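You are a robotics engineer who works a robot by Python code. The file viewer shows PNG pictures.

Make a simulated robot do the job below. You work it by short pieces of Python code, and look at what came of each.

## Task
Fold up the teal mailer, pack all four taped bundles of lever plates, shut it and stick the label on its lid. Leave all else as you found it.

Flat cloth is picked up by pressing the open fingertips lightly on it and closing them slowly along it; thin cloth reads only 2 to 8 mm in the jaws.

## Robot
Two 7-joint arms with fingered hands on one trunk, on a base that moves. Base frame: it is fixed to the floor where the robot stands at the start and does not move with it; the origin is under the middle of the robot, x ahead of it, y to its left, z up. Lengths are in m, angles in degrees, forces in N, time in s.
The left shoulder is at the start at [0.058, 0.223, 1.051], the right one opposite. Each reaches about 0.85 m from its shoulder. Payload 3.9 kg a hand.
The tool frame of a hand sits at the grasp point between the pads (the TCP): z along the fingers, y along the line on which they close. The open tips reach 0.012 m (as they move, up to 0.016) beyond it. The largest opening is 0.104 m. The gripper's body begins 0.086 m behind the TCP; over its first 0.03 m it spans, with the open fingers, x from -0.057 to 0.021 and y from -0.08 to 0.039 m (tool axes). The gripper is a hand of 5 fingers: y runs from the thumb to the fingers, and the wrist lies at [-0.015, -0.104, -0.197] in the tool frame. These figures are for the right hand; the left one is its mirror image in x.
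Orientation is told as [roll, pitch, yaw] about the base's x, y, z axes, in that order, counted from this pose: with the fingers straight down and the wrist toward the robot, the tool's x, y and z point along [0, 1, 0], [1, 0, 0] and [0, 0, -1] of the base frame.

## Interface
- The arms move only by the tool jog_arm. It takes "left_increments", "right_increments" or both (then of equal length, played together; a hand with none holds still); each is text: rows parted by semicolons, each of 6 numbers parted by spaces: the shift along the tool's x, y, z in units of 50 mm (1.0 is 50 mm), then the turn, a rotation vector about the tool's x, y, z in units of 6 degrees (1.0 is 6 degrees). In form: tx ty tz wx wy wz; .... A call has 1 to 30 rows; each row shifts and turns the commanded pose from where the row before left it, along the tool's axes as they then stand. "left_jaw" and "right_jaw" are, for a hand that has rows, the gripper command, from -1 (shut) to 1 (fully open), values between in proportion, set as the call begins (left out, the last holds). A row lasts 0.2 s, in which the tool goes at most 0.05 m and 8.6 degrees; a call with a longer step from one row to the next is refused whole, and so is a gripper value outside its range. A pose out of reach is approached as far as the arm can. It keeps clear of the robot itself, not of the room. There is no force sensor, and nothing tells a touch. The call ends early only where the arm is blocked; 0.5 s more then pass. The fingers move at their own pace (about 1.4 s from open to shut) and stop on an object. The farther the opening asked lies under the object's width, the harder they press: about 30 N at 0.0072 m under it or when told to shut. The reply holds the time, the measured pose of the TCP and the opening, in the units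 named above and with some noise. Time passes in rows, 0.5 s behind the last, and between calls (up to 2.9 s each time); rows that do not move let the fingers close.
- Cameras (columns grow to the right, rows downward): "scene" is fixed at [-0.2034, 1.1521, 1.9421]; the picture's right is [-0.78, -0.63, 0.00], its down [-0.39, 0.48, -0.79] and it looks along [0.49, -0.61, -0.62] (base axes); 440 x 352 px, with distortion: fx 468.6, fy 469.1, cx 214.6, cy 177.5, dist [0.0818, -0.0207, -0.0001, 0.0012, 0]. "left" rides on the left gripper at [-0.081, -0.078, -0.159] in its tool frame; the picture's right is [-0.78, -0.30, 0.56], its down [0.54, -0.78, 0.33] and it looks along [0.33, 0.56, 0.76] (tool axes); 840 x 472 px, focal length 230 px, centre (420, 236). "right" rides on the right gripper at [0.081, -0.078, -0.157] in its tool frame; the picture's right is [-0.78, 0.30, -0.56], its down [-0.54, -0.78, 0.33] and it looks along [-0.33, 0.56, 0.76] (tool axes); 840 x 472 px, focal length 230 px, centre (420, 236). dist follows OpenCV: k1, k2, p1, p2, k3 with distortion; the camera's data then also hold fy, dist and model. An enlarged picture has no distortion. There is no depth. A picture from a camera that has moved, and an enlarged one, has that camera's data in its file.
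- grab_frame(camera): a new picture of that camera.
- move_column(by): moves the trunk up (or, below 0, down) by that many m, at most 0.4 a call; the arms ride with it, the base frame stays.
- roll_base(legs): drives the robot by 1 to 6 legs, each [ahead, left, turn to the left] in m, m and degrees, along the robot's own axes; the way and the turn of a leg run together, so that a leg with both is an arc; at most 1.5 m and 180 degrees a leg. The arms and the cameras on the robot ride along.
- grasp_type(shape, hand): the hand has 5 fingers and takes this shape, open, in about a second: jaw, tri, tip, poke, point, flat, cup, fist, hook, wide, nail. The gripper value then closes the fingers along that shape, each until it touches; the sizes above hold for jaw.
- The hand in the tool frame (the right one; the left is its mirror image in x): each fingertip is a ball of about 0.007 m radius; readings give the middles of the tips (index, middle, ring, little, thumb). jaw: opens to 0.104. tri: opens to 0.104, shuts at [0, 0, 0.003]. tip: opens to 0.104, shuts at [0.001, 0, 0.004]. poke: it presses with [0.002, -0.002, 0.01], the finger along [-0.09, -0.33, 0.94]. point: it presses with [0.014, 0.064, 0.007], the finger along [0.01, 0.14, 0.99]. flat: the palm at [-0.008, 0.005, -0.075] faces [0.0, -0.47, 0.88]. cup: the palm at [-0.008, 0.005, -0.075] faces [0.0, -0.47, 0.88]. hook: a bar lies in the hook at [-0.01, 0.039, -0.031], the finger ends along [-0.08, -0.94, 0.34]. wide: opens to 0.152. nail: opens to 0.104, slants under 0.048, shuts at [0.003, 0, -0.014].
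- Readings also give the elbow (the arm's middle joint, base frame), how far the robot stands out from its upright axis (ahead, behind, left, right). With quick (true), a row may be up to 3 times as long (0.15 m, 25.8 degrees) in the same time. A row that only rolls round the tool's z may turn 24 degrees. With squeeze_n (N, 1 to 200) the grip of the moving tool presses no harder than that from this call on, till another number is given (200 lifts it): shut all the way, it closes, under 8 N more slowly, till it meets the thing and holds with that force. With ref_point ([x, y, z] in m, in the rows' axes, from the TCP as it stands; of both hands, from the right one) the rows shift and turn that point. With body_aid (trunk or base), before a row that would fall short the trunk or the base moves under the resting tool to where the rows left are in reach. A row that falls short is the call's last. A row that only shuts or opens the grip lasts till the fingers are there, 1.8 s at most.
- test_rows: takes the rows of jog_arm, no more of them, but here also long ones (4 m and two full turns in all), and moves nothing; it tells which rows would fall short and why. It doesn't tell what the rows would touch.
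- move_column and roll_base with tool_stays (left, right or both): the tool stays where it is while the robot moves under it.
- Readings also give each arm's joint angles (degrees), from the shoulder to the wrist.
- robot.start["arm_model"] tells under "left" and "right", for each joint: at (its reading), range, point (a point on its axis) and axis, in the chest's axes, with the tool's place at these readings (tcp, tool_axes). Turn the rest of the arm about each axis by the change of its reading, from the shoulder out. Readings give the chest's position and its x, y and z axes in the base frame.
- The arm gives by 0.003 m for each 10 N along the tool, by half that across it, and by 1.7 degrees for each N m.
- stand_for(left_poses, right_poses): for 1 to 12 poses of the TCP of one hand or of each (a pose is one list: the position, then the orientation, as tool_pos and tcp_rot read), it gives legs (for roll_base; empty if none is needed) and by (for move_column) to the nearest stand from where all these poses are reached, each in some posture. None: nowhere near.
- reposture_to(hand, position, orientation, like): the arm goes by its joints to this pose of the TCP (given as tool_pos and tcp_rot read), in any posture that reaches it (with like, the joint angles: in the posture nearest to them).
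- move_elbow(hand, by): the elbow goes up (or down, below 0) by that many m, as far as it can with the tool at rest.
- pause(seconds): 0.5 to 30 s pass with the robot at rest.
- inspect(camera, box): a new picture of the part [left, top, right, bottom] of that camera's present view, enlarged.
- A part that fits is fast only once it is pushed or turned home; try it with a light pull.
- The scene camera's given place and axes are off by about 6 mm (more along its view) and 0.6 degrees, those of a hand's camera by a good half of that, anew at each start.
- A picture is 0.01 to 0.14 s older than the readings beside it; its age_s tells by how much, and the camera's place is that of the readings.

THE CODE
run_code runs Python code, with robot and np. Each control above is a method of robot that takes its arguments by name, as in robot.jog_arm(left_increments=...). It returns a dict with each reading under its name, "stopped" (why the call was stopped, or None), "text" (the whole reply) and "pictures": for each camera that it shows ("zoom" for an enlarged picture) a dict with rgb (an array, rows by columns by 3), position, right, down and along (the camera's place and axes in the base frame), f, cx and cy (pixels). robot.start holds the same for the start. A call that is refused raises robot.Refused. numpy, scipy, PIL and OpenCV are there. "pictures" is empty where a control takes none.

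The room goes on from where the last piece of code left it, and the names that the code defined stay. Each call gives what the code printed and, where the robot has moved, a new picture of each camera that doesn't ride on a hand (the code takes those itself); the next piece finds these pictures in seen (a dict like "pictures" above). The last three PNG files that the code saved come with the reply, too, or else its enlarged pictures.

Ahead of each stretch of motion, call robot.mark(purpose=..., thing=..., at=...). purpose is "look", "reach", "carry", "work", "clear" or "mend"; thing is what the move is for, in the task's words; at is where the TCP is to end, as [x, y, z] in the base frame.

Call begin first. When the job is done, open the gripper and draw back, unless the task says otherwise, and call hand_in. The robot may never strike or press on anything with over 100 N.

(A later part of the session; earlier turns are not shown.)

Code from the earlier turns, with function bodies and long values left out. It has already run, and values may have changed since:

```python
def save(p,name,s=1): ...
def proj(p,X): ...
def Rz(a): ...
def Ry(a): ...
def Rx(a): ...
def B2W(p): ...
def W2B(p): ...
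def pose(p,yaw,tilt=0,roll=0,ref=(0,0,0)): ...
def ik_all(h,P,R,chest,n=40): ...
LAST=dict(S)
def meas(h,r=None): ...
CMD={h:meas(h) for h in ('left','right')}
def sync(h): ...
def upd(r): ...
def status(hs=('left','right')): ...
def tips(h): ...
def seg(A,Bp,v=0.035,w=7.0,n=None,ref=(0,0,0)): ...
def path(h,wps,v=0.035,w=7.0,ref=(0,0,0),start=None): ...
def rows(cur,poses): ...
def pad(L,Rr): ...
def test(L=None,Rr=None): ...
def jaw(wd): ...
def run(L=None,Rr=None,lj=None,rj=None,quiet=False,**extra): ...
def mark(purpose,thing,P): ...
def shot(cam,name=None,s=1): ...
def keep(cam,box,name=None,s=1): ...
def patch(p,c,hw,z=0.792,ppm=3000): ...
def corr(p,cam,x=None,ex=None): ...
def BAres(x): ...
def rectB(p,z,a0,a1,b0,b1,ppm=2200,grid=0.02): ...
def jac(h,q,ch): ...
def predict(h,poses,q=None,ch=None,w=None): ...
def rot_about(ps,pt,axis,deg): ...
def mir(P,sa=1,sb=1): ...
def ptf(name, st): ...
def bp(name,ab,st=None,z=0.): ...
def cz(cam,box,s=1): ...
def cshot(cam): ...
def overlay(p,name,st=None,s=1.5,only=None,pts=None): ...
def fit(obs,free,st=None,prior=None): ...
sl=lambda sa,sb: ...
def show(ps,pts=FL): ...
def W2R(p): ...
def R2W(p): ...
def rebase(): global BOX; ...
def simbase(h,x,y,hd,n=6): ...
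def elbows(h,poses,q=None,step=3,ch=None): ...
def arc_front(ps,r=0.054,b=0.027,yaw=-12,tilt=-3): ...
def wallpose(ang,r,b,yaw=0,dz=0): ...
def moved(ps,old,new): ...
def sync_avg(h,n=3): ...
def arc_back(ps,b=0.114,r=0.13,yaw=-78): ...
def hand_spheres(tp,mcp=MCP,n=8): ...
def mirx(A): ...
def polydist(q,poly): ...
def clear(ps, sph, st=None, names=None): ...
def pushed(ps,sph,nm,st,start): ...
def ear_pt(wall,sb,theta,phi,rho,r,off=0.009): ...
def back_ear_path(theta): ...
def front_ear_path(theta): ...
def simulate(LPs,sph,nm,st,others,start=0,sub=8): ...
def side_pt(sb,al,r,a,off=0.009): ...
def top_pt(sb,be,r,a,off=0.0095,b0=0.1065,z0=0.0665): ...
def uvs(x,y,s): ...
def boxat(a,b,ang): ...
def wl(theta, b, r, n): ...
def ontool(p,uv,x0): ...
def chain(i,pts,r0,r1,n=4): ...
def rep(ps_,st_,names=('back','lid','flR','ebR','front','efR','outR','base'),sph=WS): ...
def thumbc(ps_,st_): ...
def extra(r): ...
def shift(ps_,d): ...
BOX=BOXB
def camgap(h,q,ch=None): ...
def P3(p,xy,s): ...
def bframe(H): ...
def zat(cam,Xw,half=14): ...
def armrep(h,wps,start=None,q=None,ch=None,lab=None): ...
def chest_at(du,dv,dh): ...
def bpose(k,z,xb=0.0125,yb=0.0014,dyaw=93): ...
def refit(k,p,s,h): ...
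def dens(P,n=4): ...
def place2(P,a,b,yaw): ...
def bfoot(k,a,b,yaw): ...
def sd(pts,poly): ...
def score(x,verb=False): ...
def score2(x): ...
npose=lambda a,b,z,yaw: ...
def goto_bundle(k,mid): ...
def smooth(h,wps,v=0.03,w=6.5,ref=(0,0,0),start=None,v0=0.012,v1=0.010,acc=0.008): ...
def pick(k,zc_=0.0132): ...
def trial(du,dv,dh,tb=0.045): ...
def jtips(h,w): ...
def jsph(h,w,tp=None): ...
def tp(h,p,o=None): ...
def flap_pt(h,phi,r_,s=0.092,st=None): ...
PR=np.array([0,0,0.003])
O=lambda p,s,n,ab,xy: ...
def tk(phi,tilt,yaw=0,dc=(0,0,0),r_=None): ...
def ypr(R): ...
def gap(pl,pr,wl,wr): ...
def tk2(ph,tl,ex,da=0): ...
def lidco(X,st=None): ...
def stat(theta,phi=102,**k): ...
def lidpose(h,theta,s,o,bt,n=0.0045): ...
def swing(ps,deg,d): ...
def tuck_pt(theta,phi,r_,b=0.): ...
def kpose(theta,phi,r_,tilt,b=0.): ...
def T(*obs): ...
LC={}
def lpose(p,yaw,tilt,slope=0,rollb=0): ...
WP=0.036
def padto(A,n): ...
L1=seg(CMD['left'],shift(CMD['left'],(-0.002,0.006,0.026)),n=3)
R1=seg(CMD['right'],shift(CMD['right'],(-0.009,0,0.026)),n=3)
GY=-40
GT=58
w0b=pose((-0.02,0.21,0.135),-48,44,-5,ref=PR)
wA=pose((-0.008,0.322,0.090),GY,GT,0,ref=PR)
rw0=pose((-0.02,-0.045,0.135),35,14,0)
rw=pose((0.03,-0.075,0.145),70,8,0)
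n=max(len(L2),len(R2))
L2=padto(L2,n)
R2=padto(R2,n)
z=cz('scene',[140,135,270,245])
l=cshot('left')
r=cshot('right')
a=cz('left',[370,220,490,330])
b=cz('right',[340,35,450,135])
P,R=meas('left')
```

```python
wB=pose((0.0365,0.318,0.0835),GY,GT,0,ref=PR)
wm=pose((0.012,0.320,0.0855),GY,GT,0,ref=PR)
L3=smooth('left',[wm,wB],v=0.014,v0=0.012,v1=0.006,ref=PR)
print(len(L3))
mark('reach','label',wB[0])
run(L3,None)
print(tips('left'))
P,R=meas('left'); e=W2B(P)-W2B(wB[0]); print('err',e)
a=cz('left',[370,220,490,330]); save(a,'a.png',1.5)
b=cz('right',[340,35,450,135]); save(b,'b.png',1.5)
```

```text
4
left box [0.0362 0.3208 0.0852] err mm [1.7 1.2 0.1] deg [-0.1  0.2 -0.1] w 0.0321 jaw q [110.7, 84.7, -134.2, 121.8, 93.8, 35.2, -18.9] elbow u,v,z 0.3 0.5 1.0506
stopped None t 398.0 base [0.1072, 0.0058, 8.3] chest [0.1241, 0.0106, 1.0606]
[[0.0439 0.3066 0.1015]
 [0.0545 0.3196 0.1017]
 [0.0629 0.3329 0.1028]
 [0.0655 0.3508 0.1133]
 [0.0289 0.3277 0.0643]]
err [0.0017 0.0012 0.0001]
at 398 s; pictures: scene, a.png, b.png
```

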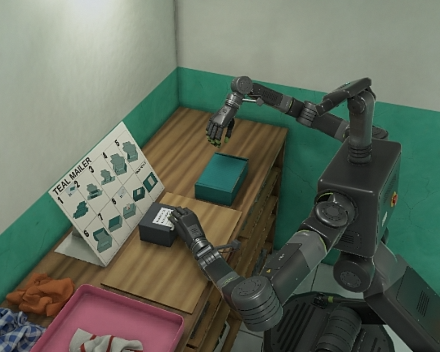

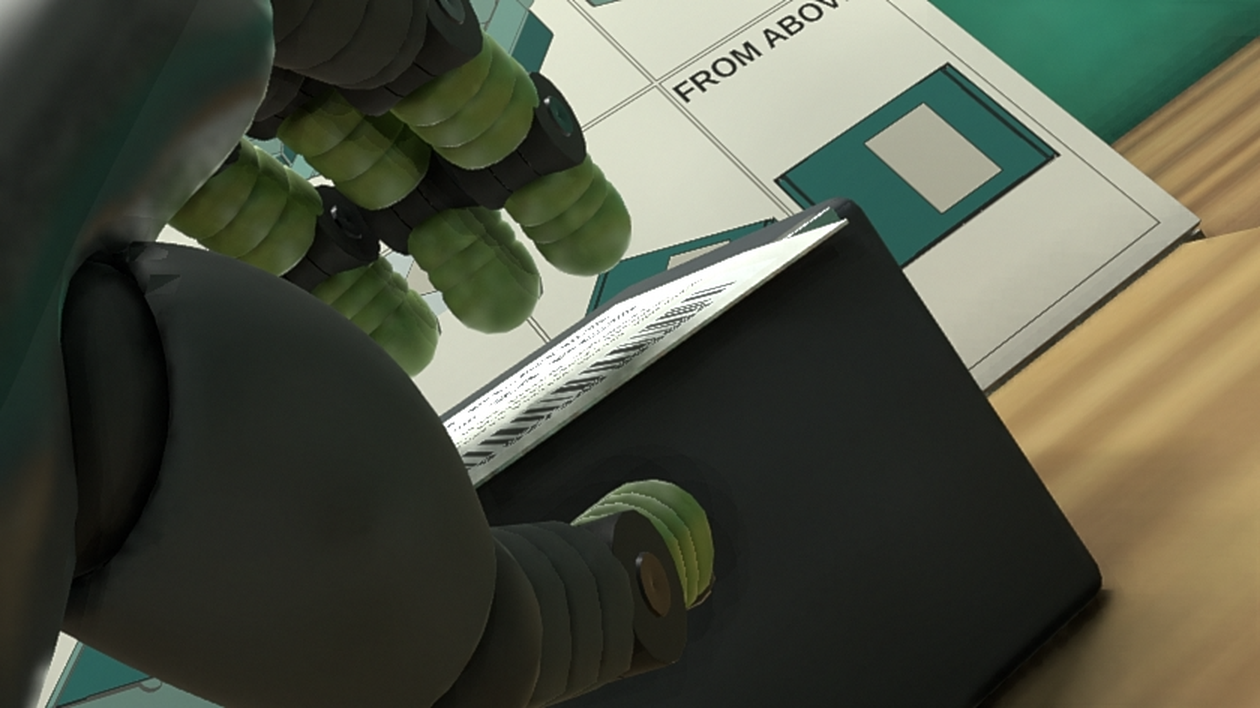

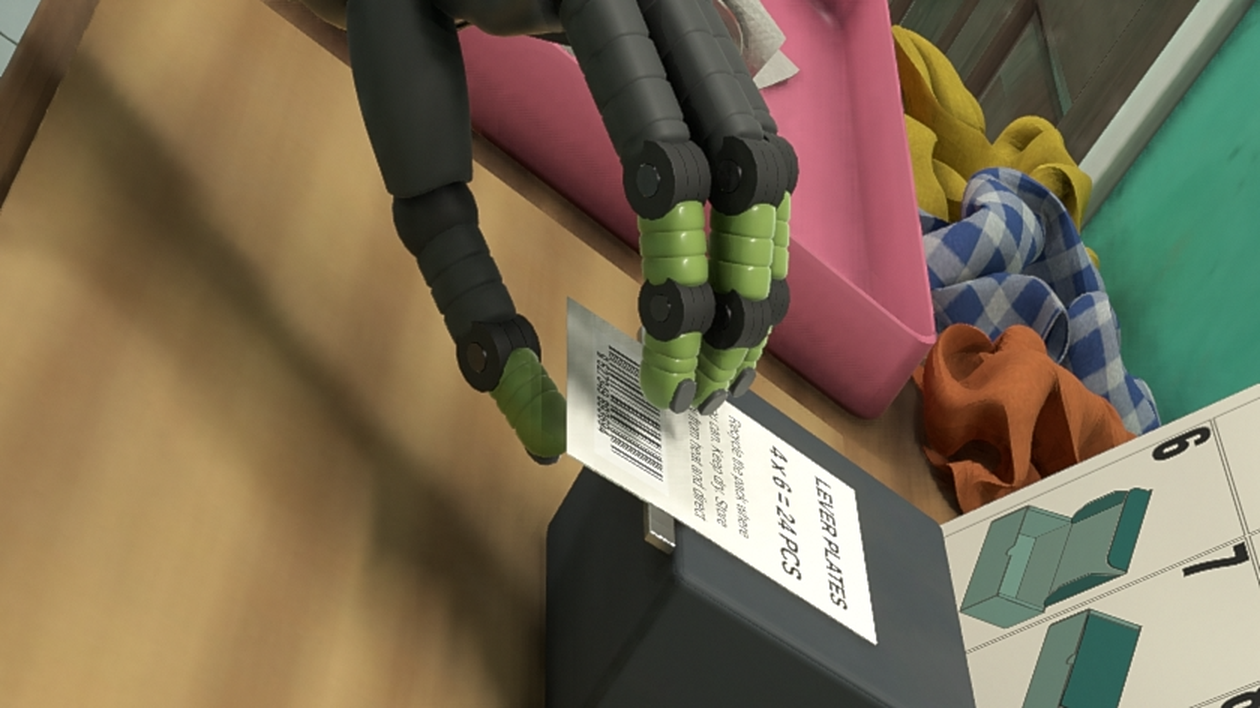

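```python
run([CMD['left']],None,lj=-1,squeeze_n=7)
print(tips('left')); print(LAST['left_fingertips'])
a=cz('left',[370,220,490,330]); save(a,'a.png',1.5)
b=cz('right',[340,35,450,135]); save(b,'b.png',1.5)
zl2=cz('scene',[150,195,200,240]); save(zl2,'zl.png',2.3)
```

```text
left box [0.0365 0.3211 0.0857] err mm [1.9 1.4 0.6] deg [-0.2  0.1 -0. ] w 0.0044 jaw q [110.7, 84.7, -134.2, 121.7, 93.7, 35.3, -18.8] elbow u,v,z 0.3 0.5 1.0506
stopped None t 400.0 base [0.1072, 0.0058, 8.3] chest [0.1241, 0.0105, 1.0606]
[[0.0392 0.3118 0.0913]
 [0.0487 0.3247 0.0913]
 [0.0567 0.3403 0.0919]
 [0.0582 0.3572 0.0974]
 [0.0341 0.3207 0.0799]]
[[-0.0054, 0.009, 0.0039], [0.0106, 0.0085, 0.003], [0.0277, 0.007, -0.0007], [0.0416, 0.0066, -0.0119], [-0.0018, -0.0058, 0.0017]]
at 400 s; pictures: scene, a.png, b.png, zl.png
```

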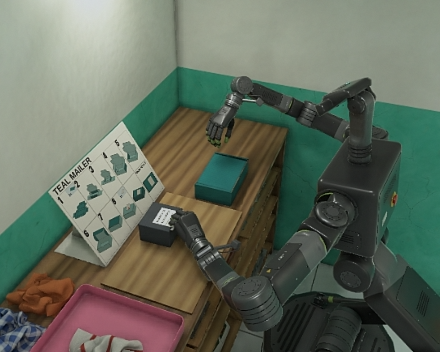

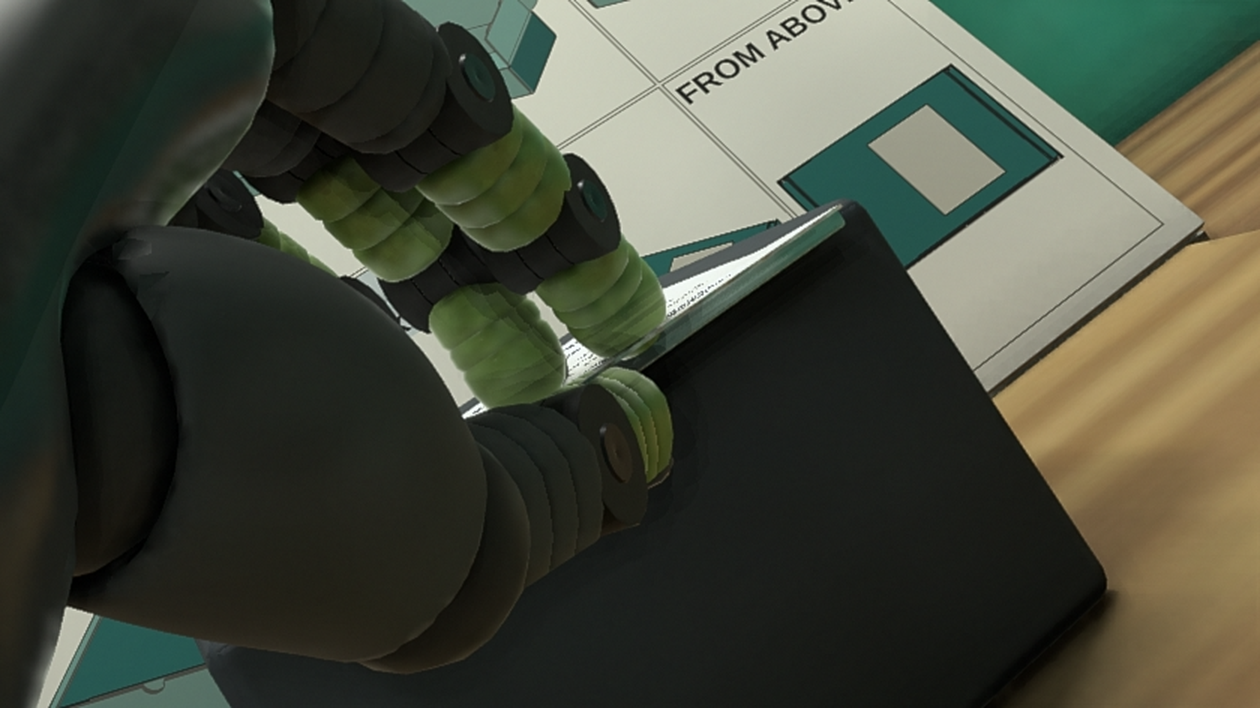

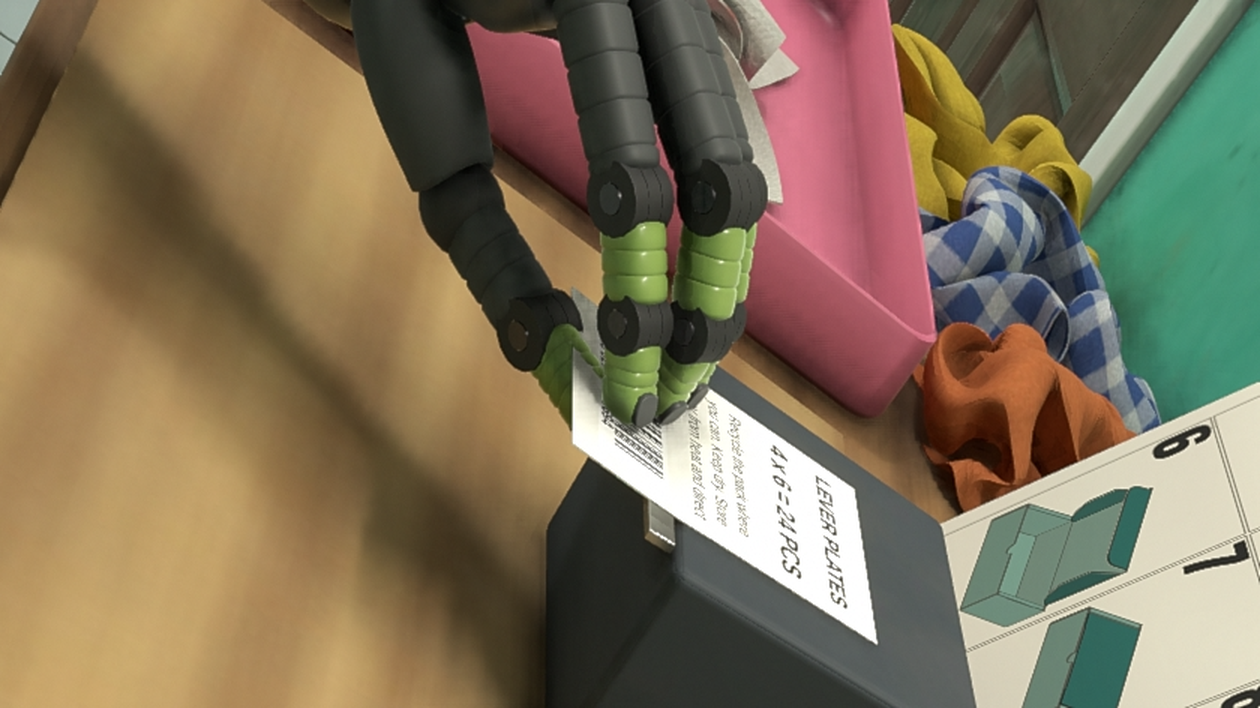

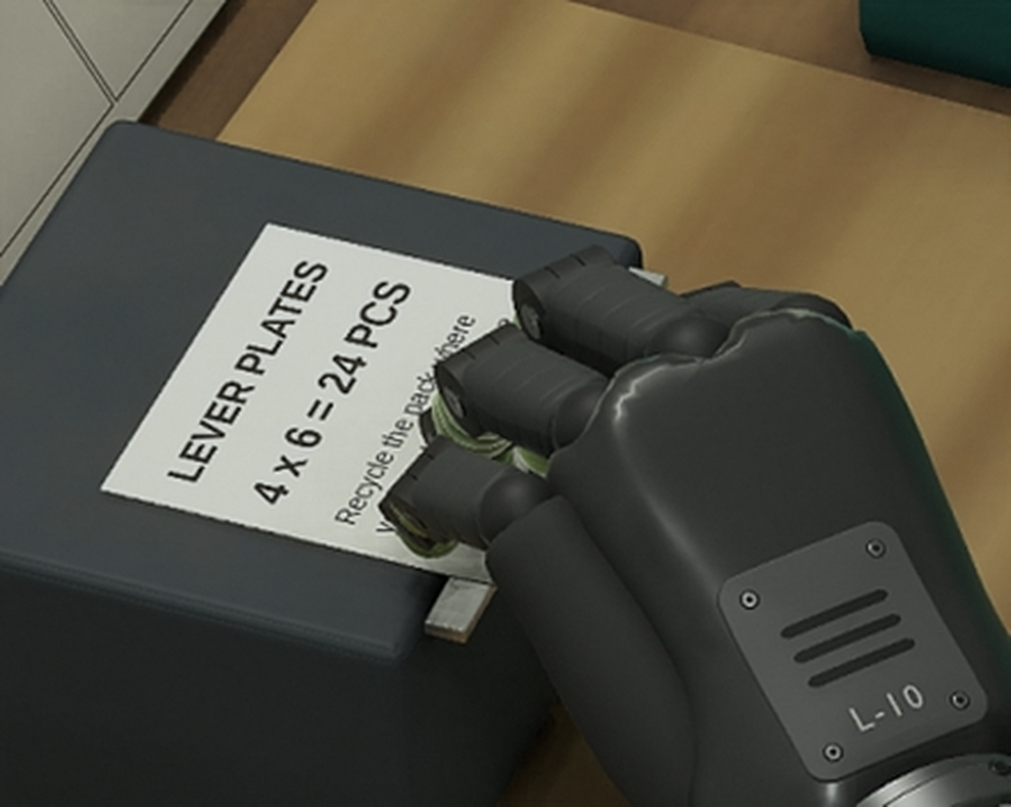

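```python
p1=lpose((0.039,0.318,0.100),GY,GT,5)
p2=lpose((0.045,0.318,0.126),GY,GT,12)
L4=smooth('left',[p1,p2],v=0.008,v0=0.005,v1=0.006,ref=PR)
print(len(L4))
mark('work','label',p2[0])
run(L4,None)
print(tips('left')); print(LAST['left_fingertips'])
a=cz('left',[370,220,490,330]); save(a,'a.png',1.5)
b=cz('right',[350,20,460,135]); save(b,'b.png',1.5)
zl2=cz('scene',[150,190,205,240]); save(zl2,'zl.png',2.3)
```

```text
7
left box [0.045  0.3205 0.1295] err mm [1.6 0.9 1.5] deg [0.1 0.  0.1] w 0.003 jaw q [119.4, 88.7, -126.2, 124.4, 122.3, 12.1, -32.4] elbow u,v,z 0.27 0.5 1.0527
stopped None t 401.8 base [0.1072, 0.0058, 8.3] chest [0.1241, 0.0106, 1.0606]
[[0.0452 0.3126 0.1322]
 [0.0582 0.3256 0.1315]
 [0.0648 0.341  0.1293]
 [0.0685 0.3575 0.1362]
 [0.0422 0.3213 0.1235]]
[[-0.0063, 0.0048, 0.0026], [0.0119, 0.0073, 0.0029], [0.0282, 0.0042, -0.0006], [0.0422, 0.0058, -0.0121], [-0.0003, -0.0063, 0.002]]
at 402 s; pictures: scene, a.png, b.png, zl.png
```

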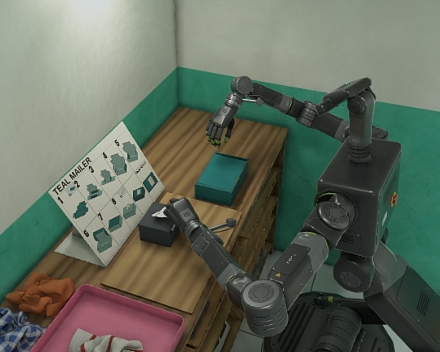

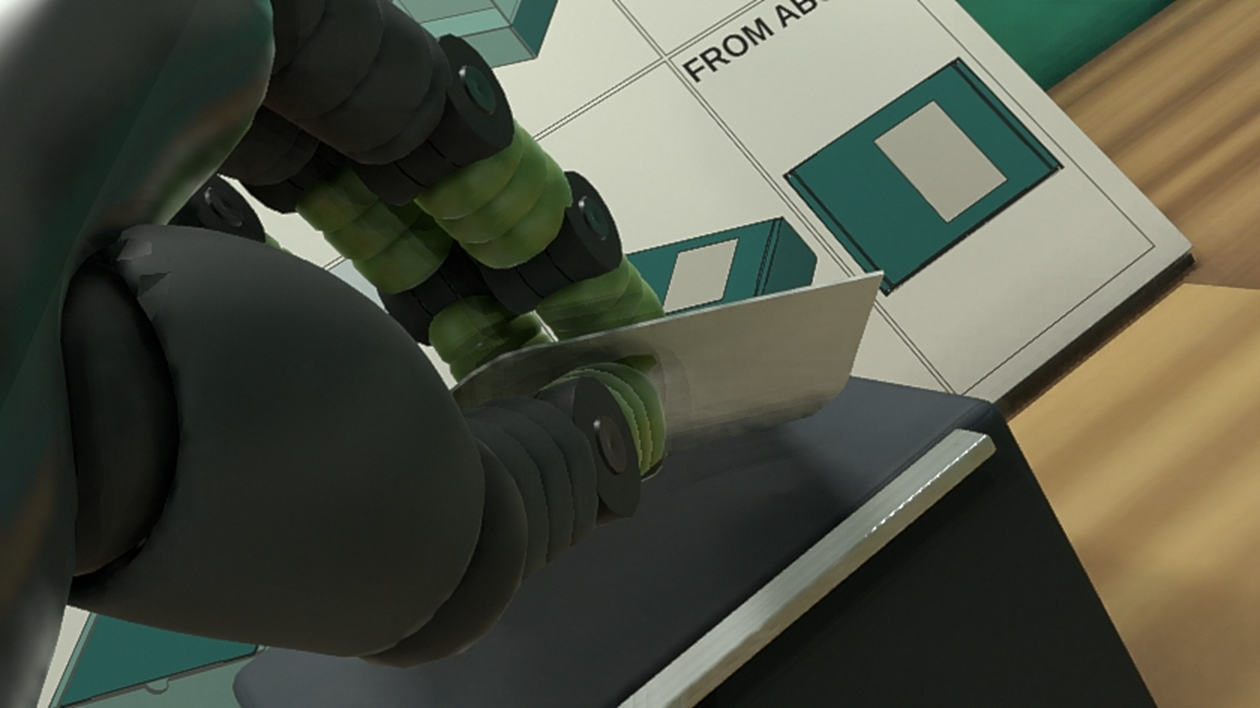

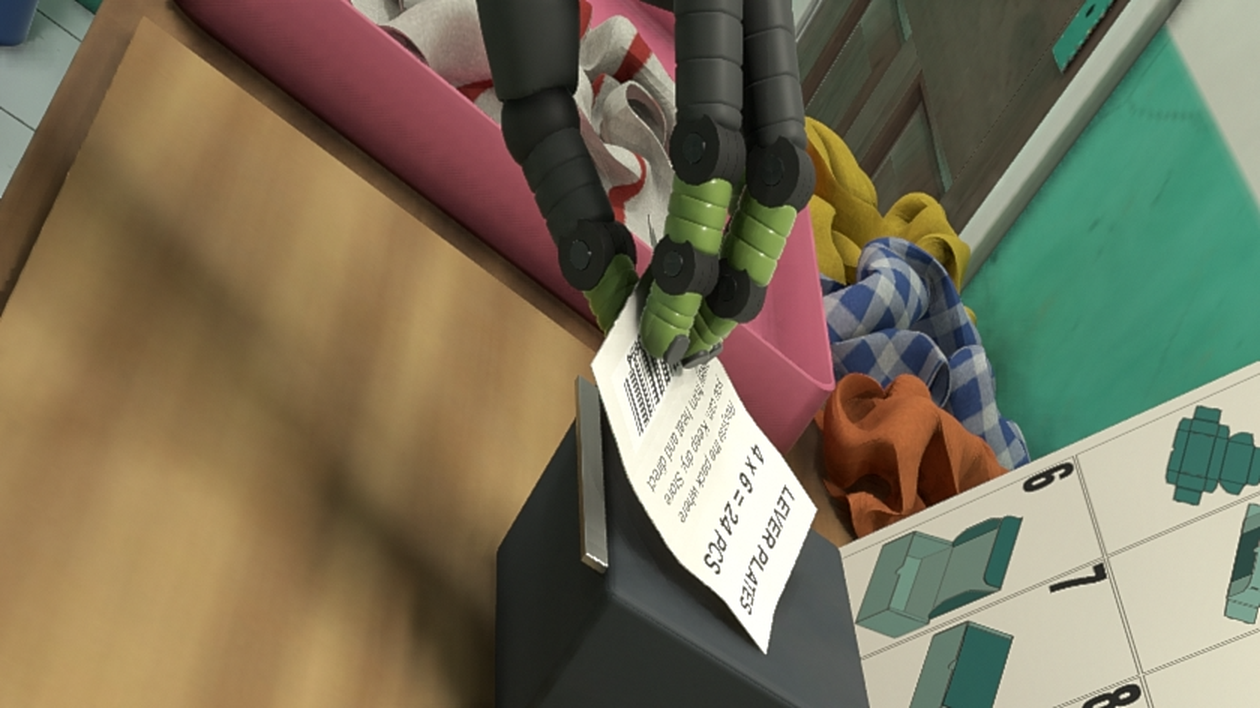

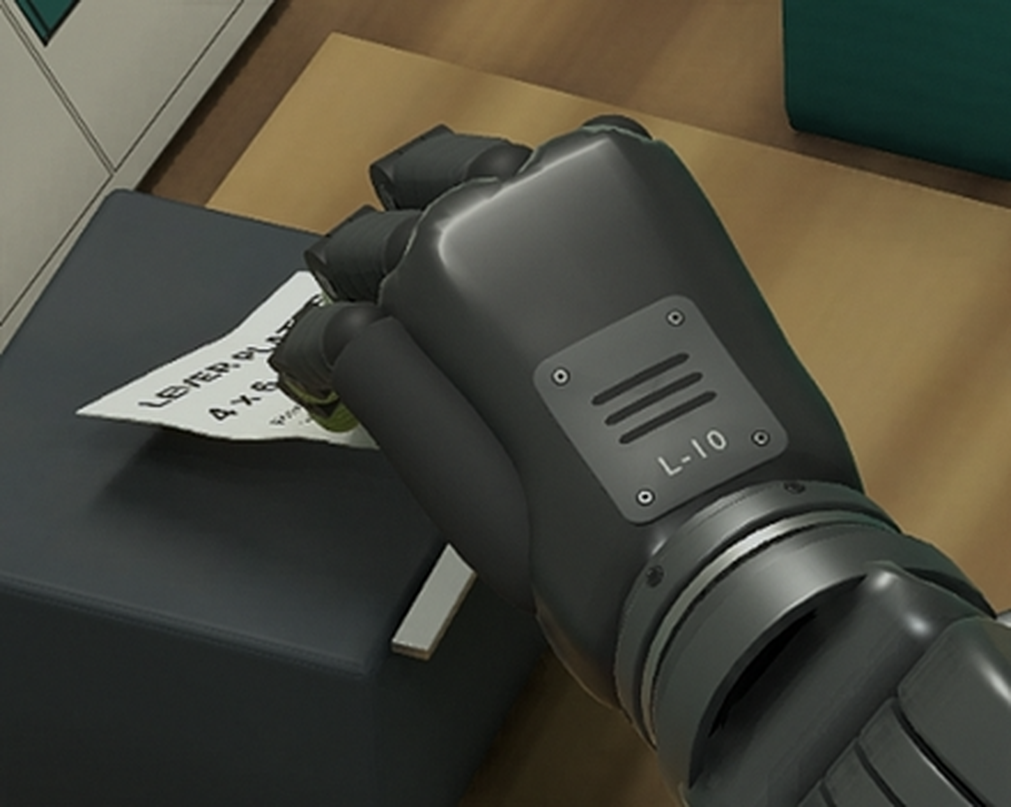

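```python
p3=lpose((0.046,0.316,0.145),GY,GT,10)
p4=lpose((0.036,0.305,0.163),GY,GT,4)
L5=smooth('left',[p3,p4],v=0.011,v0=0.007,v1=0.008,ref=PR)
print(len(L5))
mark('carry','label',p4[0])
run(L5,None)
print(tips('left')); print(LAST['left_fingertips'])
a=cz('left',[350,210,510,350]); save(a,'a.png',1.5)
b=cz('right',[350,0,470,125]); save(b,'b.png',1.5)
zl2=cz('scene',[150,180,205,230]); save(zl2,'zl.png',2.3)
```

```text
5
left box [0.0343 0.307  0.1645] err mm [ 0.1  0.4 -0.2] deg [0.1 0.2 0.1] w 0.0012 jaw q [119.9, 89.6, -123.9, 128.9, 125.5, 16.7, -40.4] elbow u,v,z 0.27 0.5 1.0507
stopped None t 403.4 base [0.1072, 0.0058, 8.3] chest [0.1242, 0.0106, 1.0606]
[[0.0348 0.2987 0.1681]
 [0.0464 0.3118 0.1674]
 [0.0538 0.3269 0.166 ]
 [0.0566 0.344  0.1743]
 [0.0324 0.3078 0.1582]]
[[-0.0062, 0.006, 0.0027], [0.0113, 0.0064, 0.0031], [0.0277, 0.0035, 0.0002], [0.0422, 0.0058, -0.0121], [-0.0003, -0.0063, 0.002]]
at 403 s; pictures: scene, a.png, b.png, zl.png
```

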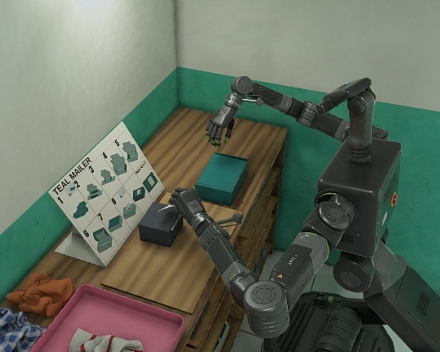

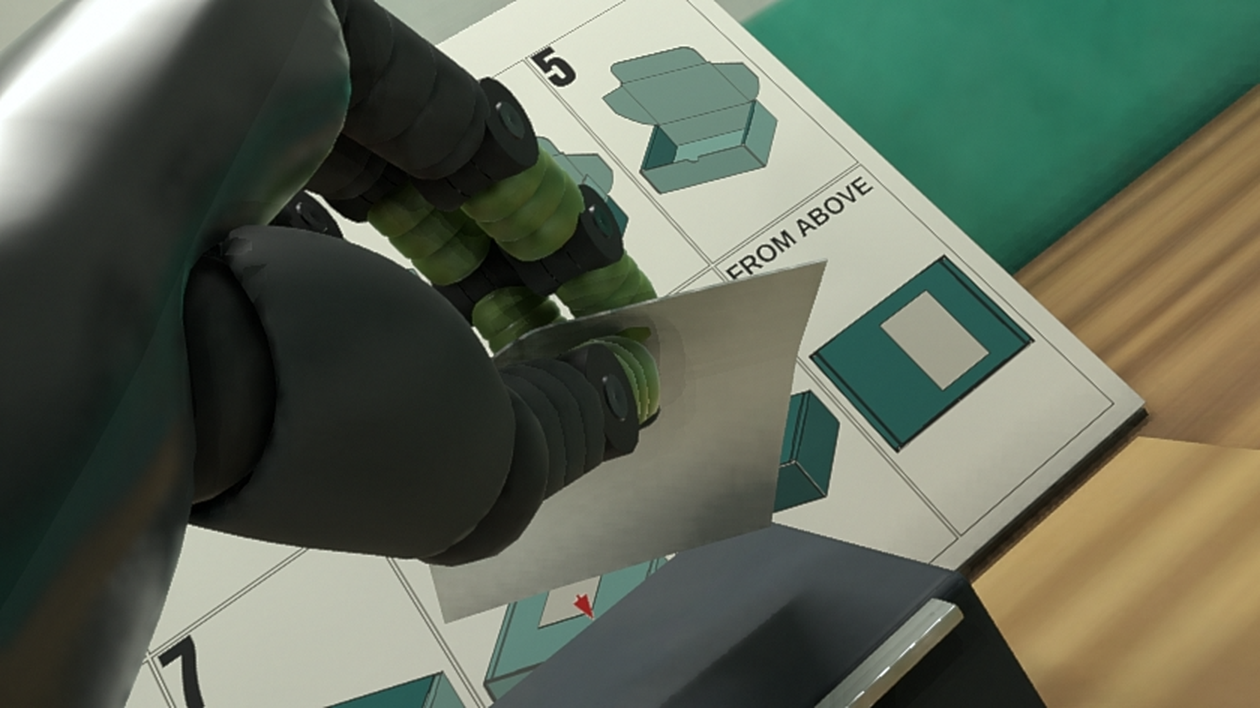

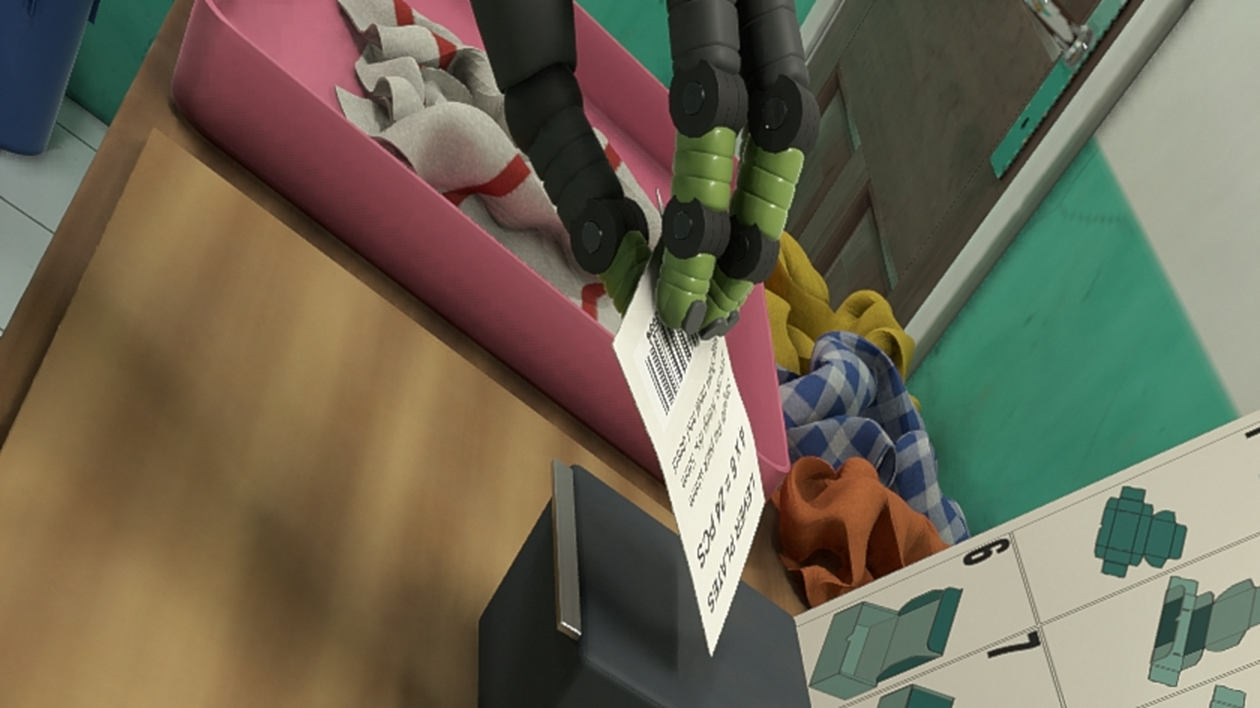

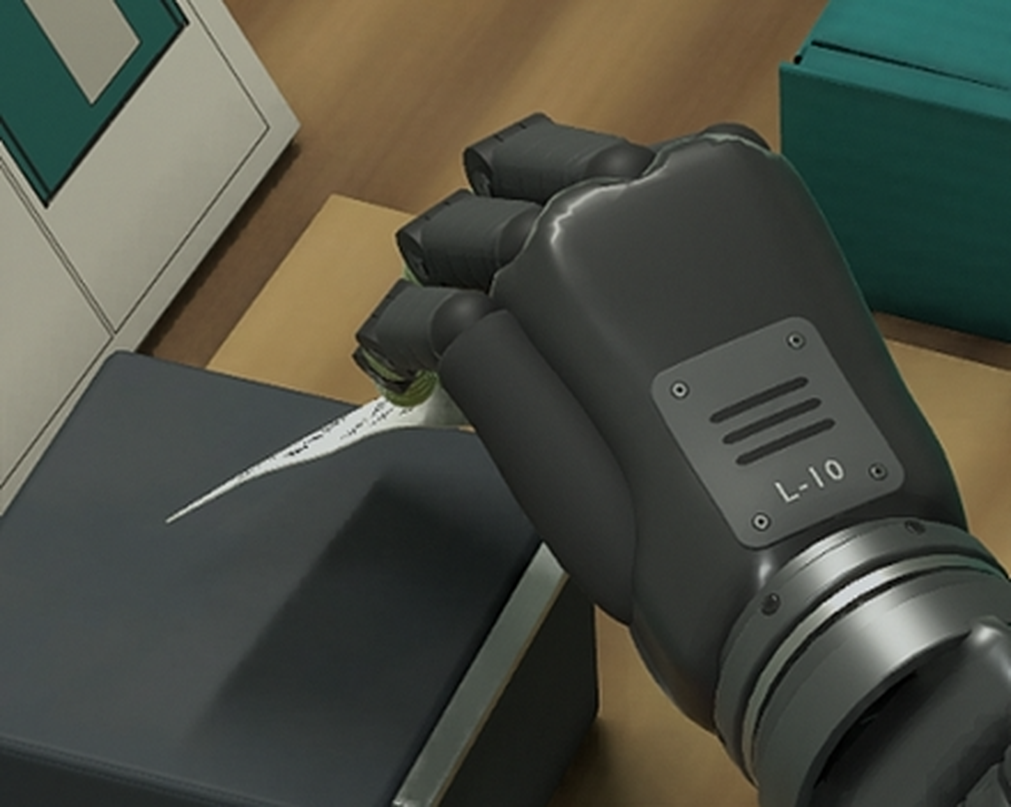

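```python
LH={}
P,R=meas('left')
for k,o in {'nearR':[(a,826,260,1.5),(b,613,345,1.5)],'farR':[(a,772,524,1.5),(b,712,655,1.5)],
  'farL':[(a,445,623,1.5),(b,764,500,1.5),(zl2,166,521,2.3)]}.items():
    X,e=T(*o); LH[k]=R.T@(X-P); print(k,np.round(W2B(X),4),np.round(LH[k],4),np.round(e,4))
print(np.linalg.norm(LH['farR']-LH['nearR']),np.linalg.norm(LH['farR']-LH['farL']))
zb=cz('scene',[188,148,254,208]); save(zb,'zb.png',2.5)
rb=cz('right',[240,135,440,350]); save(rb,'rb.png',1.6)
lb=cz('left',[520,120,780,330]); save(lb,'lb.png',1.6)
```

```text
nearR [0.0208 0.2697 0.1575] [-0.0369  0.0007  0.0161] [0.001 0.001]
farR [0.0999 0.2762 0.0984] [ 0.0214 -0.0127  0.0948] [0.0005 0.0005]
farL [0.1113 0.3476 0.1223] [ 0.0824 -0.0122  0.0492] [0.0008 0.0007 0.0002]
0.09895521298365911 0.07616689277842309
at 403 s; pictures: zb.png, rb.png, lb.png
```

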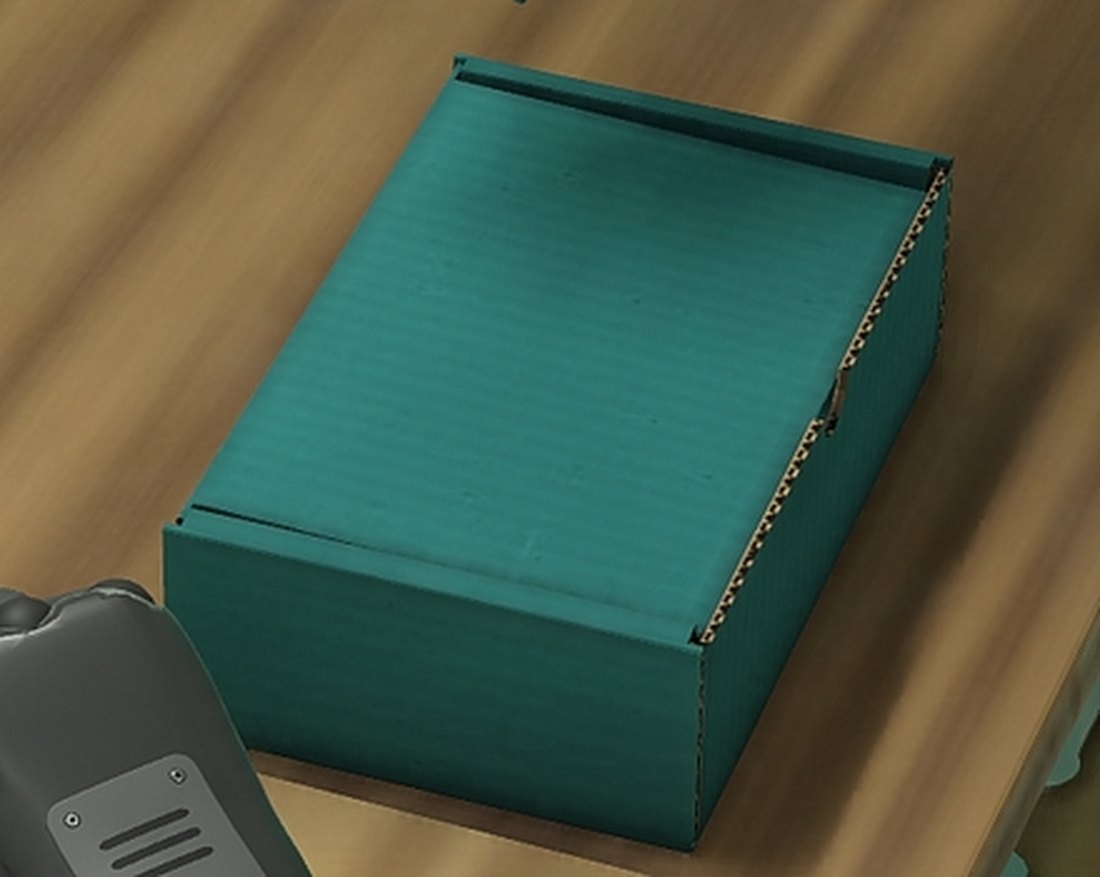

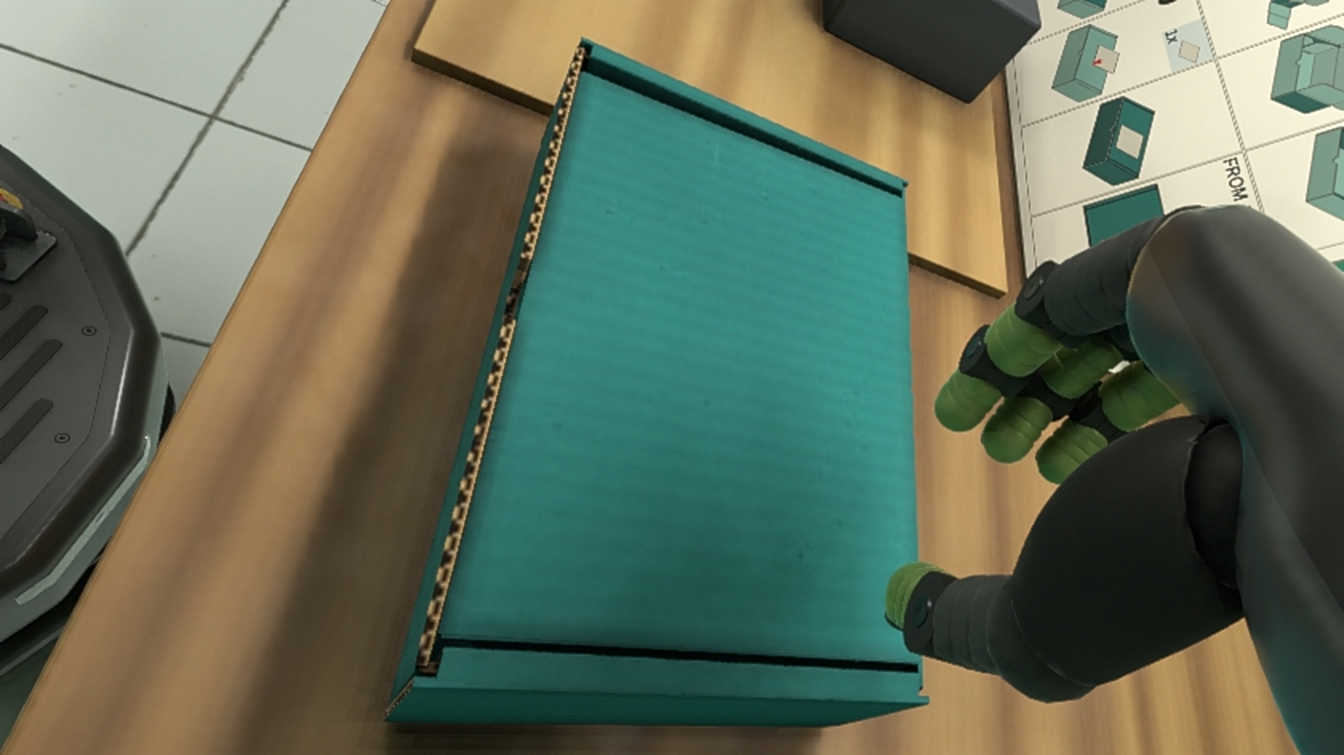

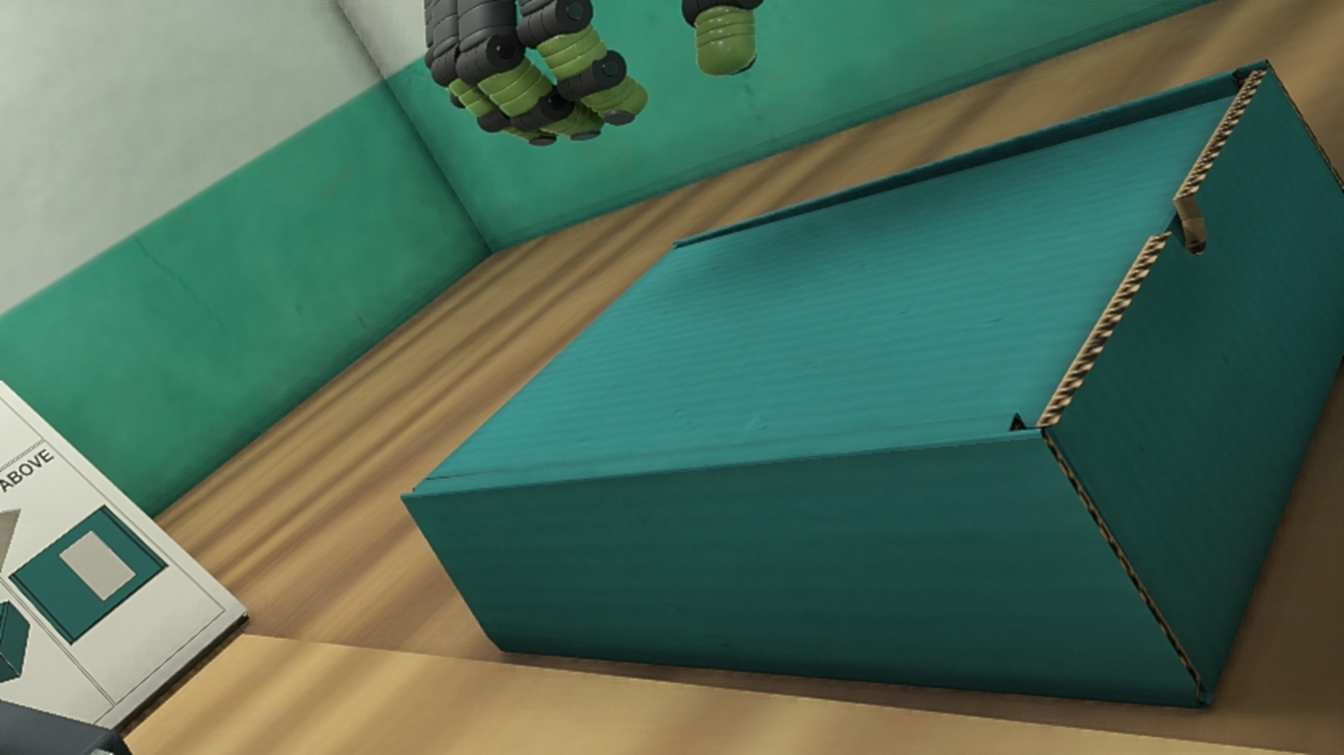

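```python
CO={}
for k,o in {'BL':[(zb,164,527,2.5),(rb,907,183,1.6),(lb,401,496,1.6)],'FL':[(zb,703,647,2.5),(rb,584,39,1.6),(lb,1043,431,1.6)],
  'FR':[(zb,953,158,2.5),(rb,414,680,1.6),(lb,1267,61,1.6)],'BR':[(zb,455,57,2.5),(rb,929,700,1.6),(lb,675,244,1.6)]}.items():
    X,e=T(*o); CO[k]=X; X2,e2=T(*o[1:]); print(k,np.round(W2B(X),4),np.round(e,4),np.round(W2B(X2),4))
def setbox(CO):
    c=sum(CO.values())/4
    vb=(CO['BL']+CO['FL']-CO['BR']-CO['FR'])/2; va=(CO['BL']+CO['BR']-CO['FL']-CO['FR'])/2
    a1=np.degrees(np.arctan2(vb[1],vb[0]))-90; a2=np.degrees(np.arctan2(va[1],va[0]))
    print('ang',a1,a2,'size',np.linalg.norm(va),np.linalg.norm(vb),'shift',np.round(W2B(c),4))
    BOX['c']=np.array([c[0],c[1],0.8]); BOX['ang']=0.7*a1+0.3*a2
setbox(CO); print(BOX)
# label frame in the tool
ex=LH['farR']-LH['nearR']; ey=LH['farL']-LH['farR']
print('angle between edges',np.degrees(np.arccos(ex@ey/np.linalg.norm(ex)/np.linalg.norm(ey))))
ey/=np.linalg.norm(ey); ex-=ey*(ex@ey); ex/=np.linalg.norm(ex); ez=np.cross(ex,ey)
FL_=np.c_[ex,ey,ez]; FM=(LH['farL']+LH['farR'])/2
print(FL_,FM, 'grip in label',FL_.T@(np.array(PR)-FM))
def labpose(pfar,slope,yaw=0,roll=0):
    R=Rz(BOX['ang']+yaw)@Ry(slope)@Rx(roll)@FL_.T
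    return (B2W(pfar)-R@FM,R)
for sl in (15,20,25,30,35):
    pl=labpose((0.049,-0.02,0.068),sl)
    S=jsph('left',0.0)
    low=sorted([(round(W2B(pl[0]+pl[1]@c)[2]-r_,4),i,np.round(W2B(pl[0]+pl[1]@c),3).tolist()) for i,c,r_ in S])[:2]
    print(sl,ypr(pl[1]),np.round(W2B(pl[0]),4),low,'wrist',np.round(W2B(pl[0]+pl[1]@np.array([0.015,-0.104,-0.197])),3))
```

```text
BL [0.0745 0.1076 0.0668] [0.0005 0.0009 0.0013] [0.0746 0.1073 0.067 ]
FL [-0.0659  0.1067  0.0671] [0.0008 0.0006 0.0003] [-0.0655  0.1065  0.0673]
FR [-0.0674 -0.109   0.0681] [0.0007 0.0003 0.0005] [-0.067  -0.1092  0.0684]
BR [ 0.0736 -0.1095  0.0672] [0.0008 0.0003 0.0007] [ 0.0737 -0.1098  0.0676]
ang 19.162542063312245 19.5454247698729 size 0.14065522906574368 0.2164163210688947 shift [ 0.0037 -0.0011  0.0673]
{'c': array([0.6433, 0.0318, 0.8   ]), 'ang': np.float64(19.27740687528044)}
angle between edges 90.31198128892508
[[ 0.5941  0.8008  0.0758]
 [-0.1349  0.0063  0.9908]
 [ 0.793  -0.5989  0.1118]] [ 0.0519 -0.0124  0.072 ] grip in label [-0.0873 -0.0002  0.0007]
15 [  2.9  82.7 -39.6] [-0.0375 -0.0184  0.0915] [(np.float64(-0.0337), 6, [-0.198, 0.111, 0.006]), (np.float64(-0.0142), 6, [-0.177, 0.097, 0.026])] wrist [-0.198  0.111  0.006]
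20 [  1.7  77.7 -38.5] [-0.0351 -0.0184  0.099 ] [(np.float64(-0.0119), 6, [-0.203, 0.111, 0.028]), (np.float64(0.0057), 6, [-0.18, 0.097, 0.046])] wrist [-0.203  0.111  0.028]
25 [  1.2  72.8 -38. ] [-0.0321 -0.0184  0.1062] [(np.float64(0.0102), 6, [-0.205, 0.111, 0.05]), (np.float64(0.0257), 6, [-0.181, 0.097, 0.066])] wrist [-0.205  0.111  0.05 ]
30 [  1.   67.8 -37.7] [-0.0285 -0.0184  0.1131] [(np.float64(0.0324), 6, [-0.206, 0.111, 0.072]), (np.float64(0.0457), 6, [-0.18, 0.097, 0.086])] wrist [-0.206  0.111  0.072]
35 [  0.8  62.8 -37.5] [-0.0242 -0.0184  0.1197] [(np.float64(0.0546), 6, [-0.205, 0.111, 0.095]), (np.float64(0.0656), 6, [-0.178, 0.097, 0.106])] wrist [-0.205  0.111  0.095]
at 403 s; pictures: none, as the robot has not moved
```

```python
SL=36
TA,TB_=0.0495,-0.0202
hov=labpose((TA,TB_,0.085),SL)
mid=labpose((0.065,0.14,0.112),SL,yaw=0,roll=8)
L6=smooth('left',[mid,hov],v=0.034,w=6,v0=0.012,v1=0.008,ref=PR)
print(len(L6))
for p_ in L6:
    print([np.round(W2B(p_[0]+p_[1]@LH[k]),3).tolist() for k in ('farR','farL')], ypr(p_[1]), gap(p_,CMD['right'],0,WP))
elbows('left',L6,step=3)
low=labpose((TA,TB_,0.067),SL)
fin=(B2W((-0.031,TB_,0.094))-low[1]@np.array(PR),low[1])
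S=jsph('left',0.0)
print(sorted([(round(W2B(fin[0]+fin[1]@c)[2]-r_,4),i,np.round(W2B(fin[0]+fin[1]@c),3).tolist()) for i,c,r_ in S])[:14])
print('cam',np.round(W2R(fin[0]+fin[1]@np.array([-0.081,-0.078,-0.159])),3),'wrist',np.round(W2R(fin[0]+fin[1]@np.array([0.015,-0.104,-0.197])),3))
test(L6+seg(hov,low,n=2)+seg(low,fin,n=2),None)
```

```text
13
[[0.092, 0.265, 0.1], [0.103, 0.337, 0.122]] [-34.9  55.4  -5.6] 0.308
[[0.088, 0.245, 0.101], [0.098, 0.318, 0.122]] [-32.9  56.2  -7.5] 0.289
[[0.082, 0.218, 0.102], [0.091, 0.291, 0.121]] [-30.   57.3 -10.3] 0.263
[[0.075, 0.184, 0.104], [0.084, 0.258, 0.12]] [-26.1  58.5 -14. ] 0.232
[[0.069, 0.15, 0.105], [0.077, 0.224, 0.118]] [-22.   59.6 -18. ] 0.2
[[0.064, 0.116, 0.107], [0.071, 0.191, 0.117]] [-17.5  60.6 -22.3] 0.17
[[0.059, 0.082, 0.108], [0.064, 0.158, 0.115]] [-13.7  61.1 -25.7] 0.139
[[0.055, 0.05, 0.105], [0.059, 0.126, 0.111]] [-10.4  61.4 -28.4] 0.11
[[0.053, 0.017, 0.101], [0.056, 0.093, 0.105]] [ -7.1  61.6 -31.1] 0.084
[[0.051, -0.013, 0.095], [0.053, 0.063, 0.097]] [ -3.9  61.7 -33.6] 0.062
[[0.05, -0.036, 0.09], [0.051, 0.04, 0.091]] [ -1.6  61.7 -35.5] 0.049
[[0.05, -0.051, 0.087], [0.05, 0.025, 0.087]] [ -0.   61.8 -36.8] 0.042
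[[0.049, -0.058, 0.085], [0.05, 0.018, 0.085]] [  0.8  61.8 -37.5] 0.04
l 0 [ 119.   88. -125.  130.  129.   20.  -43.] elbow uvz 0.28 0.5 1.05 wrist 0.48 0.28 0.99
l 3 [ 115.   72. -126.  136.  138.   46.  -49.] elbow uvz 0.36 0.47 1.07 wrist 0.45 0.2 0.97
l 6 [ 106.   47. -121.  136.  145.   73.  -52.] elbow uvz 0.47 0.37 1.07 wrist 0.43 0.1 0.96
l 9 [  97.   25. -115.  126.  150.   89.  -55.] elbow uvz 0.52 0.26 1.04 wrist 0.42 -0.01 0.93
l 12 [  94.   16. -112.  118.  150.   92.  -55.] elbow uvz 0.52 0.21 1.02 wrist 0.42 -0.06 0.92
[(np.float64(0.0332), 6, [-0.214, 0.111, 0.073]), (np.float64(0.0438), 6, [-0.187, 0.097, 0.084]), (np.float64(0.0543), 6, [-0.16, 0.083, 0.094]), (np.float64(0.0773), 4, [-0.062, -0.007, 0.086]), (np.float64(0.0777), 4, [-0.072, -0.002, 0.088]), (np.float64(0.078), 4, [-0.082, 0.003, 0.09]), (np.float64(0.078), 4, [-0.053, -0.011, 0.087]), (np.float64(0.0783), 4, [-0.092, 0.008, 0.092]), (np.float64(0.0787), 4, [-0.044, -0.016, 0.087]), (np.float64(0.0795), 4, [-0.035, -0.02, 0.087]), (np.float64(0.0825), 4, [-0.101, 0.014, 0.097]), (np.float64(0.0841), 7, [-0.224, 0.011, 0.109]), (np.float64(0.0851), 5, [-0.115, 0.088, 0.104]), (np.float64(0.0866), 4, [-0.11, 0.021, 0.102])]
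cam [-0.238  0.157  0.109] wrist [-0.229  0.257  0.073]
TEST: every row is in reach
at 403 s; pictures: scene
```

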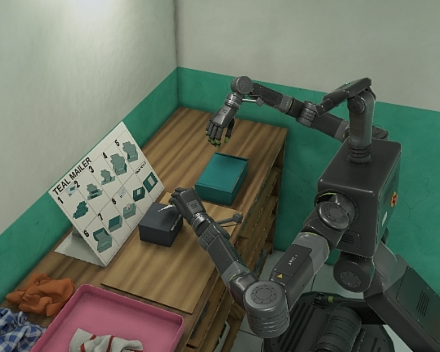

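```python
mark('carry','label',hov[0])
run(L6,None)
print(LAST['left_fingertips'])
zb=cz('scene',[188,148,254,208]); save(zb,'zb.png',2.5)
rb=cz('right',[240,135,440,350]); save(rb,'rb.png',1.6)
lb=cz('left',[330,190,560,400]); save(lb,'lb.png',1.6)
```

```text
left box [-0.0204 -0.0185  0.1397] err mm [2.4 0.  1.7] deg [ 0.3 -0.2 -0.1] w 0.0017 jaw q [92.1, 17.5, -110.4, 118.9, 148.6, 90.6, -56.8] elbow u,v,z 0.52 0.22 1.0069
stopped None t 407.0 base [0.1072, 0.0058, 8.3] chest [0.1262, 0.0091, 1.0611]
[[-0.0062, 0.006, 0.0027], [0.0107, 0.0043, 0.0024], [0.0284, 0.002, -0.0003], [0.0421, 0.0034, -0.0115], [-0.0003, -0.0063, 0.002]]
at 407 s; pictures: scene, zb.png, rb.png, lb.png
```

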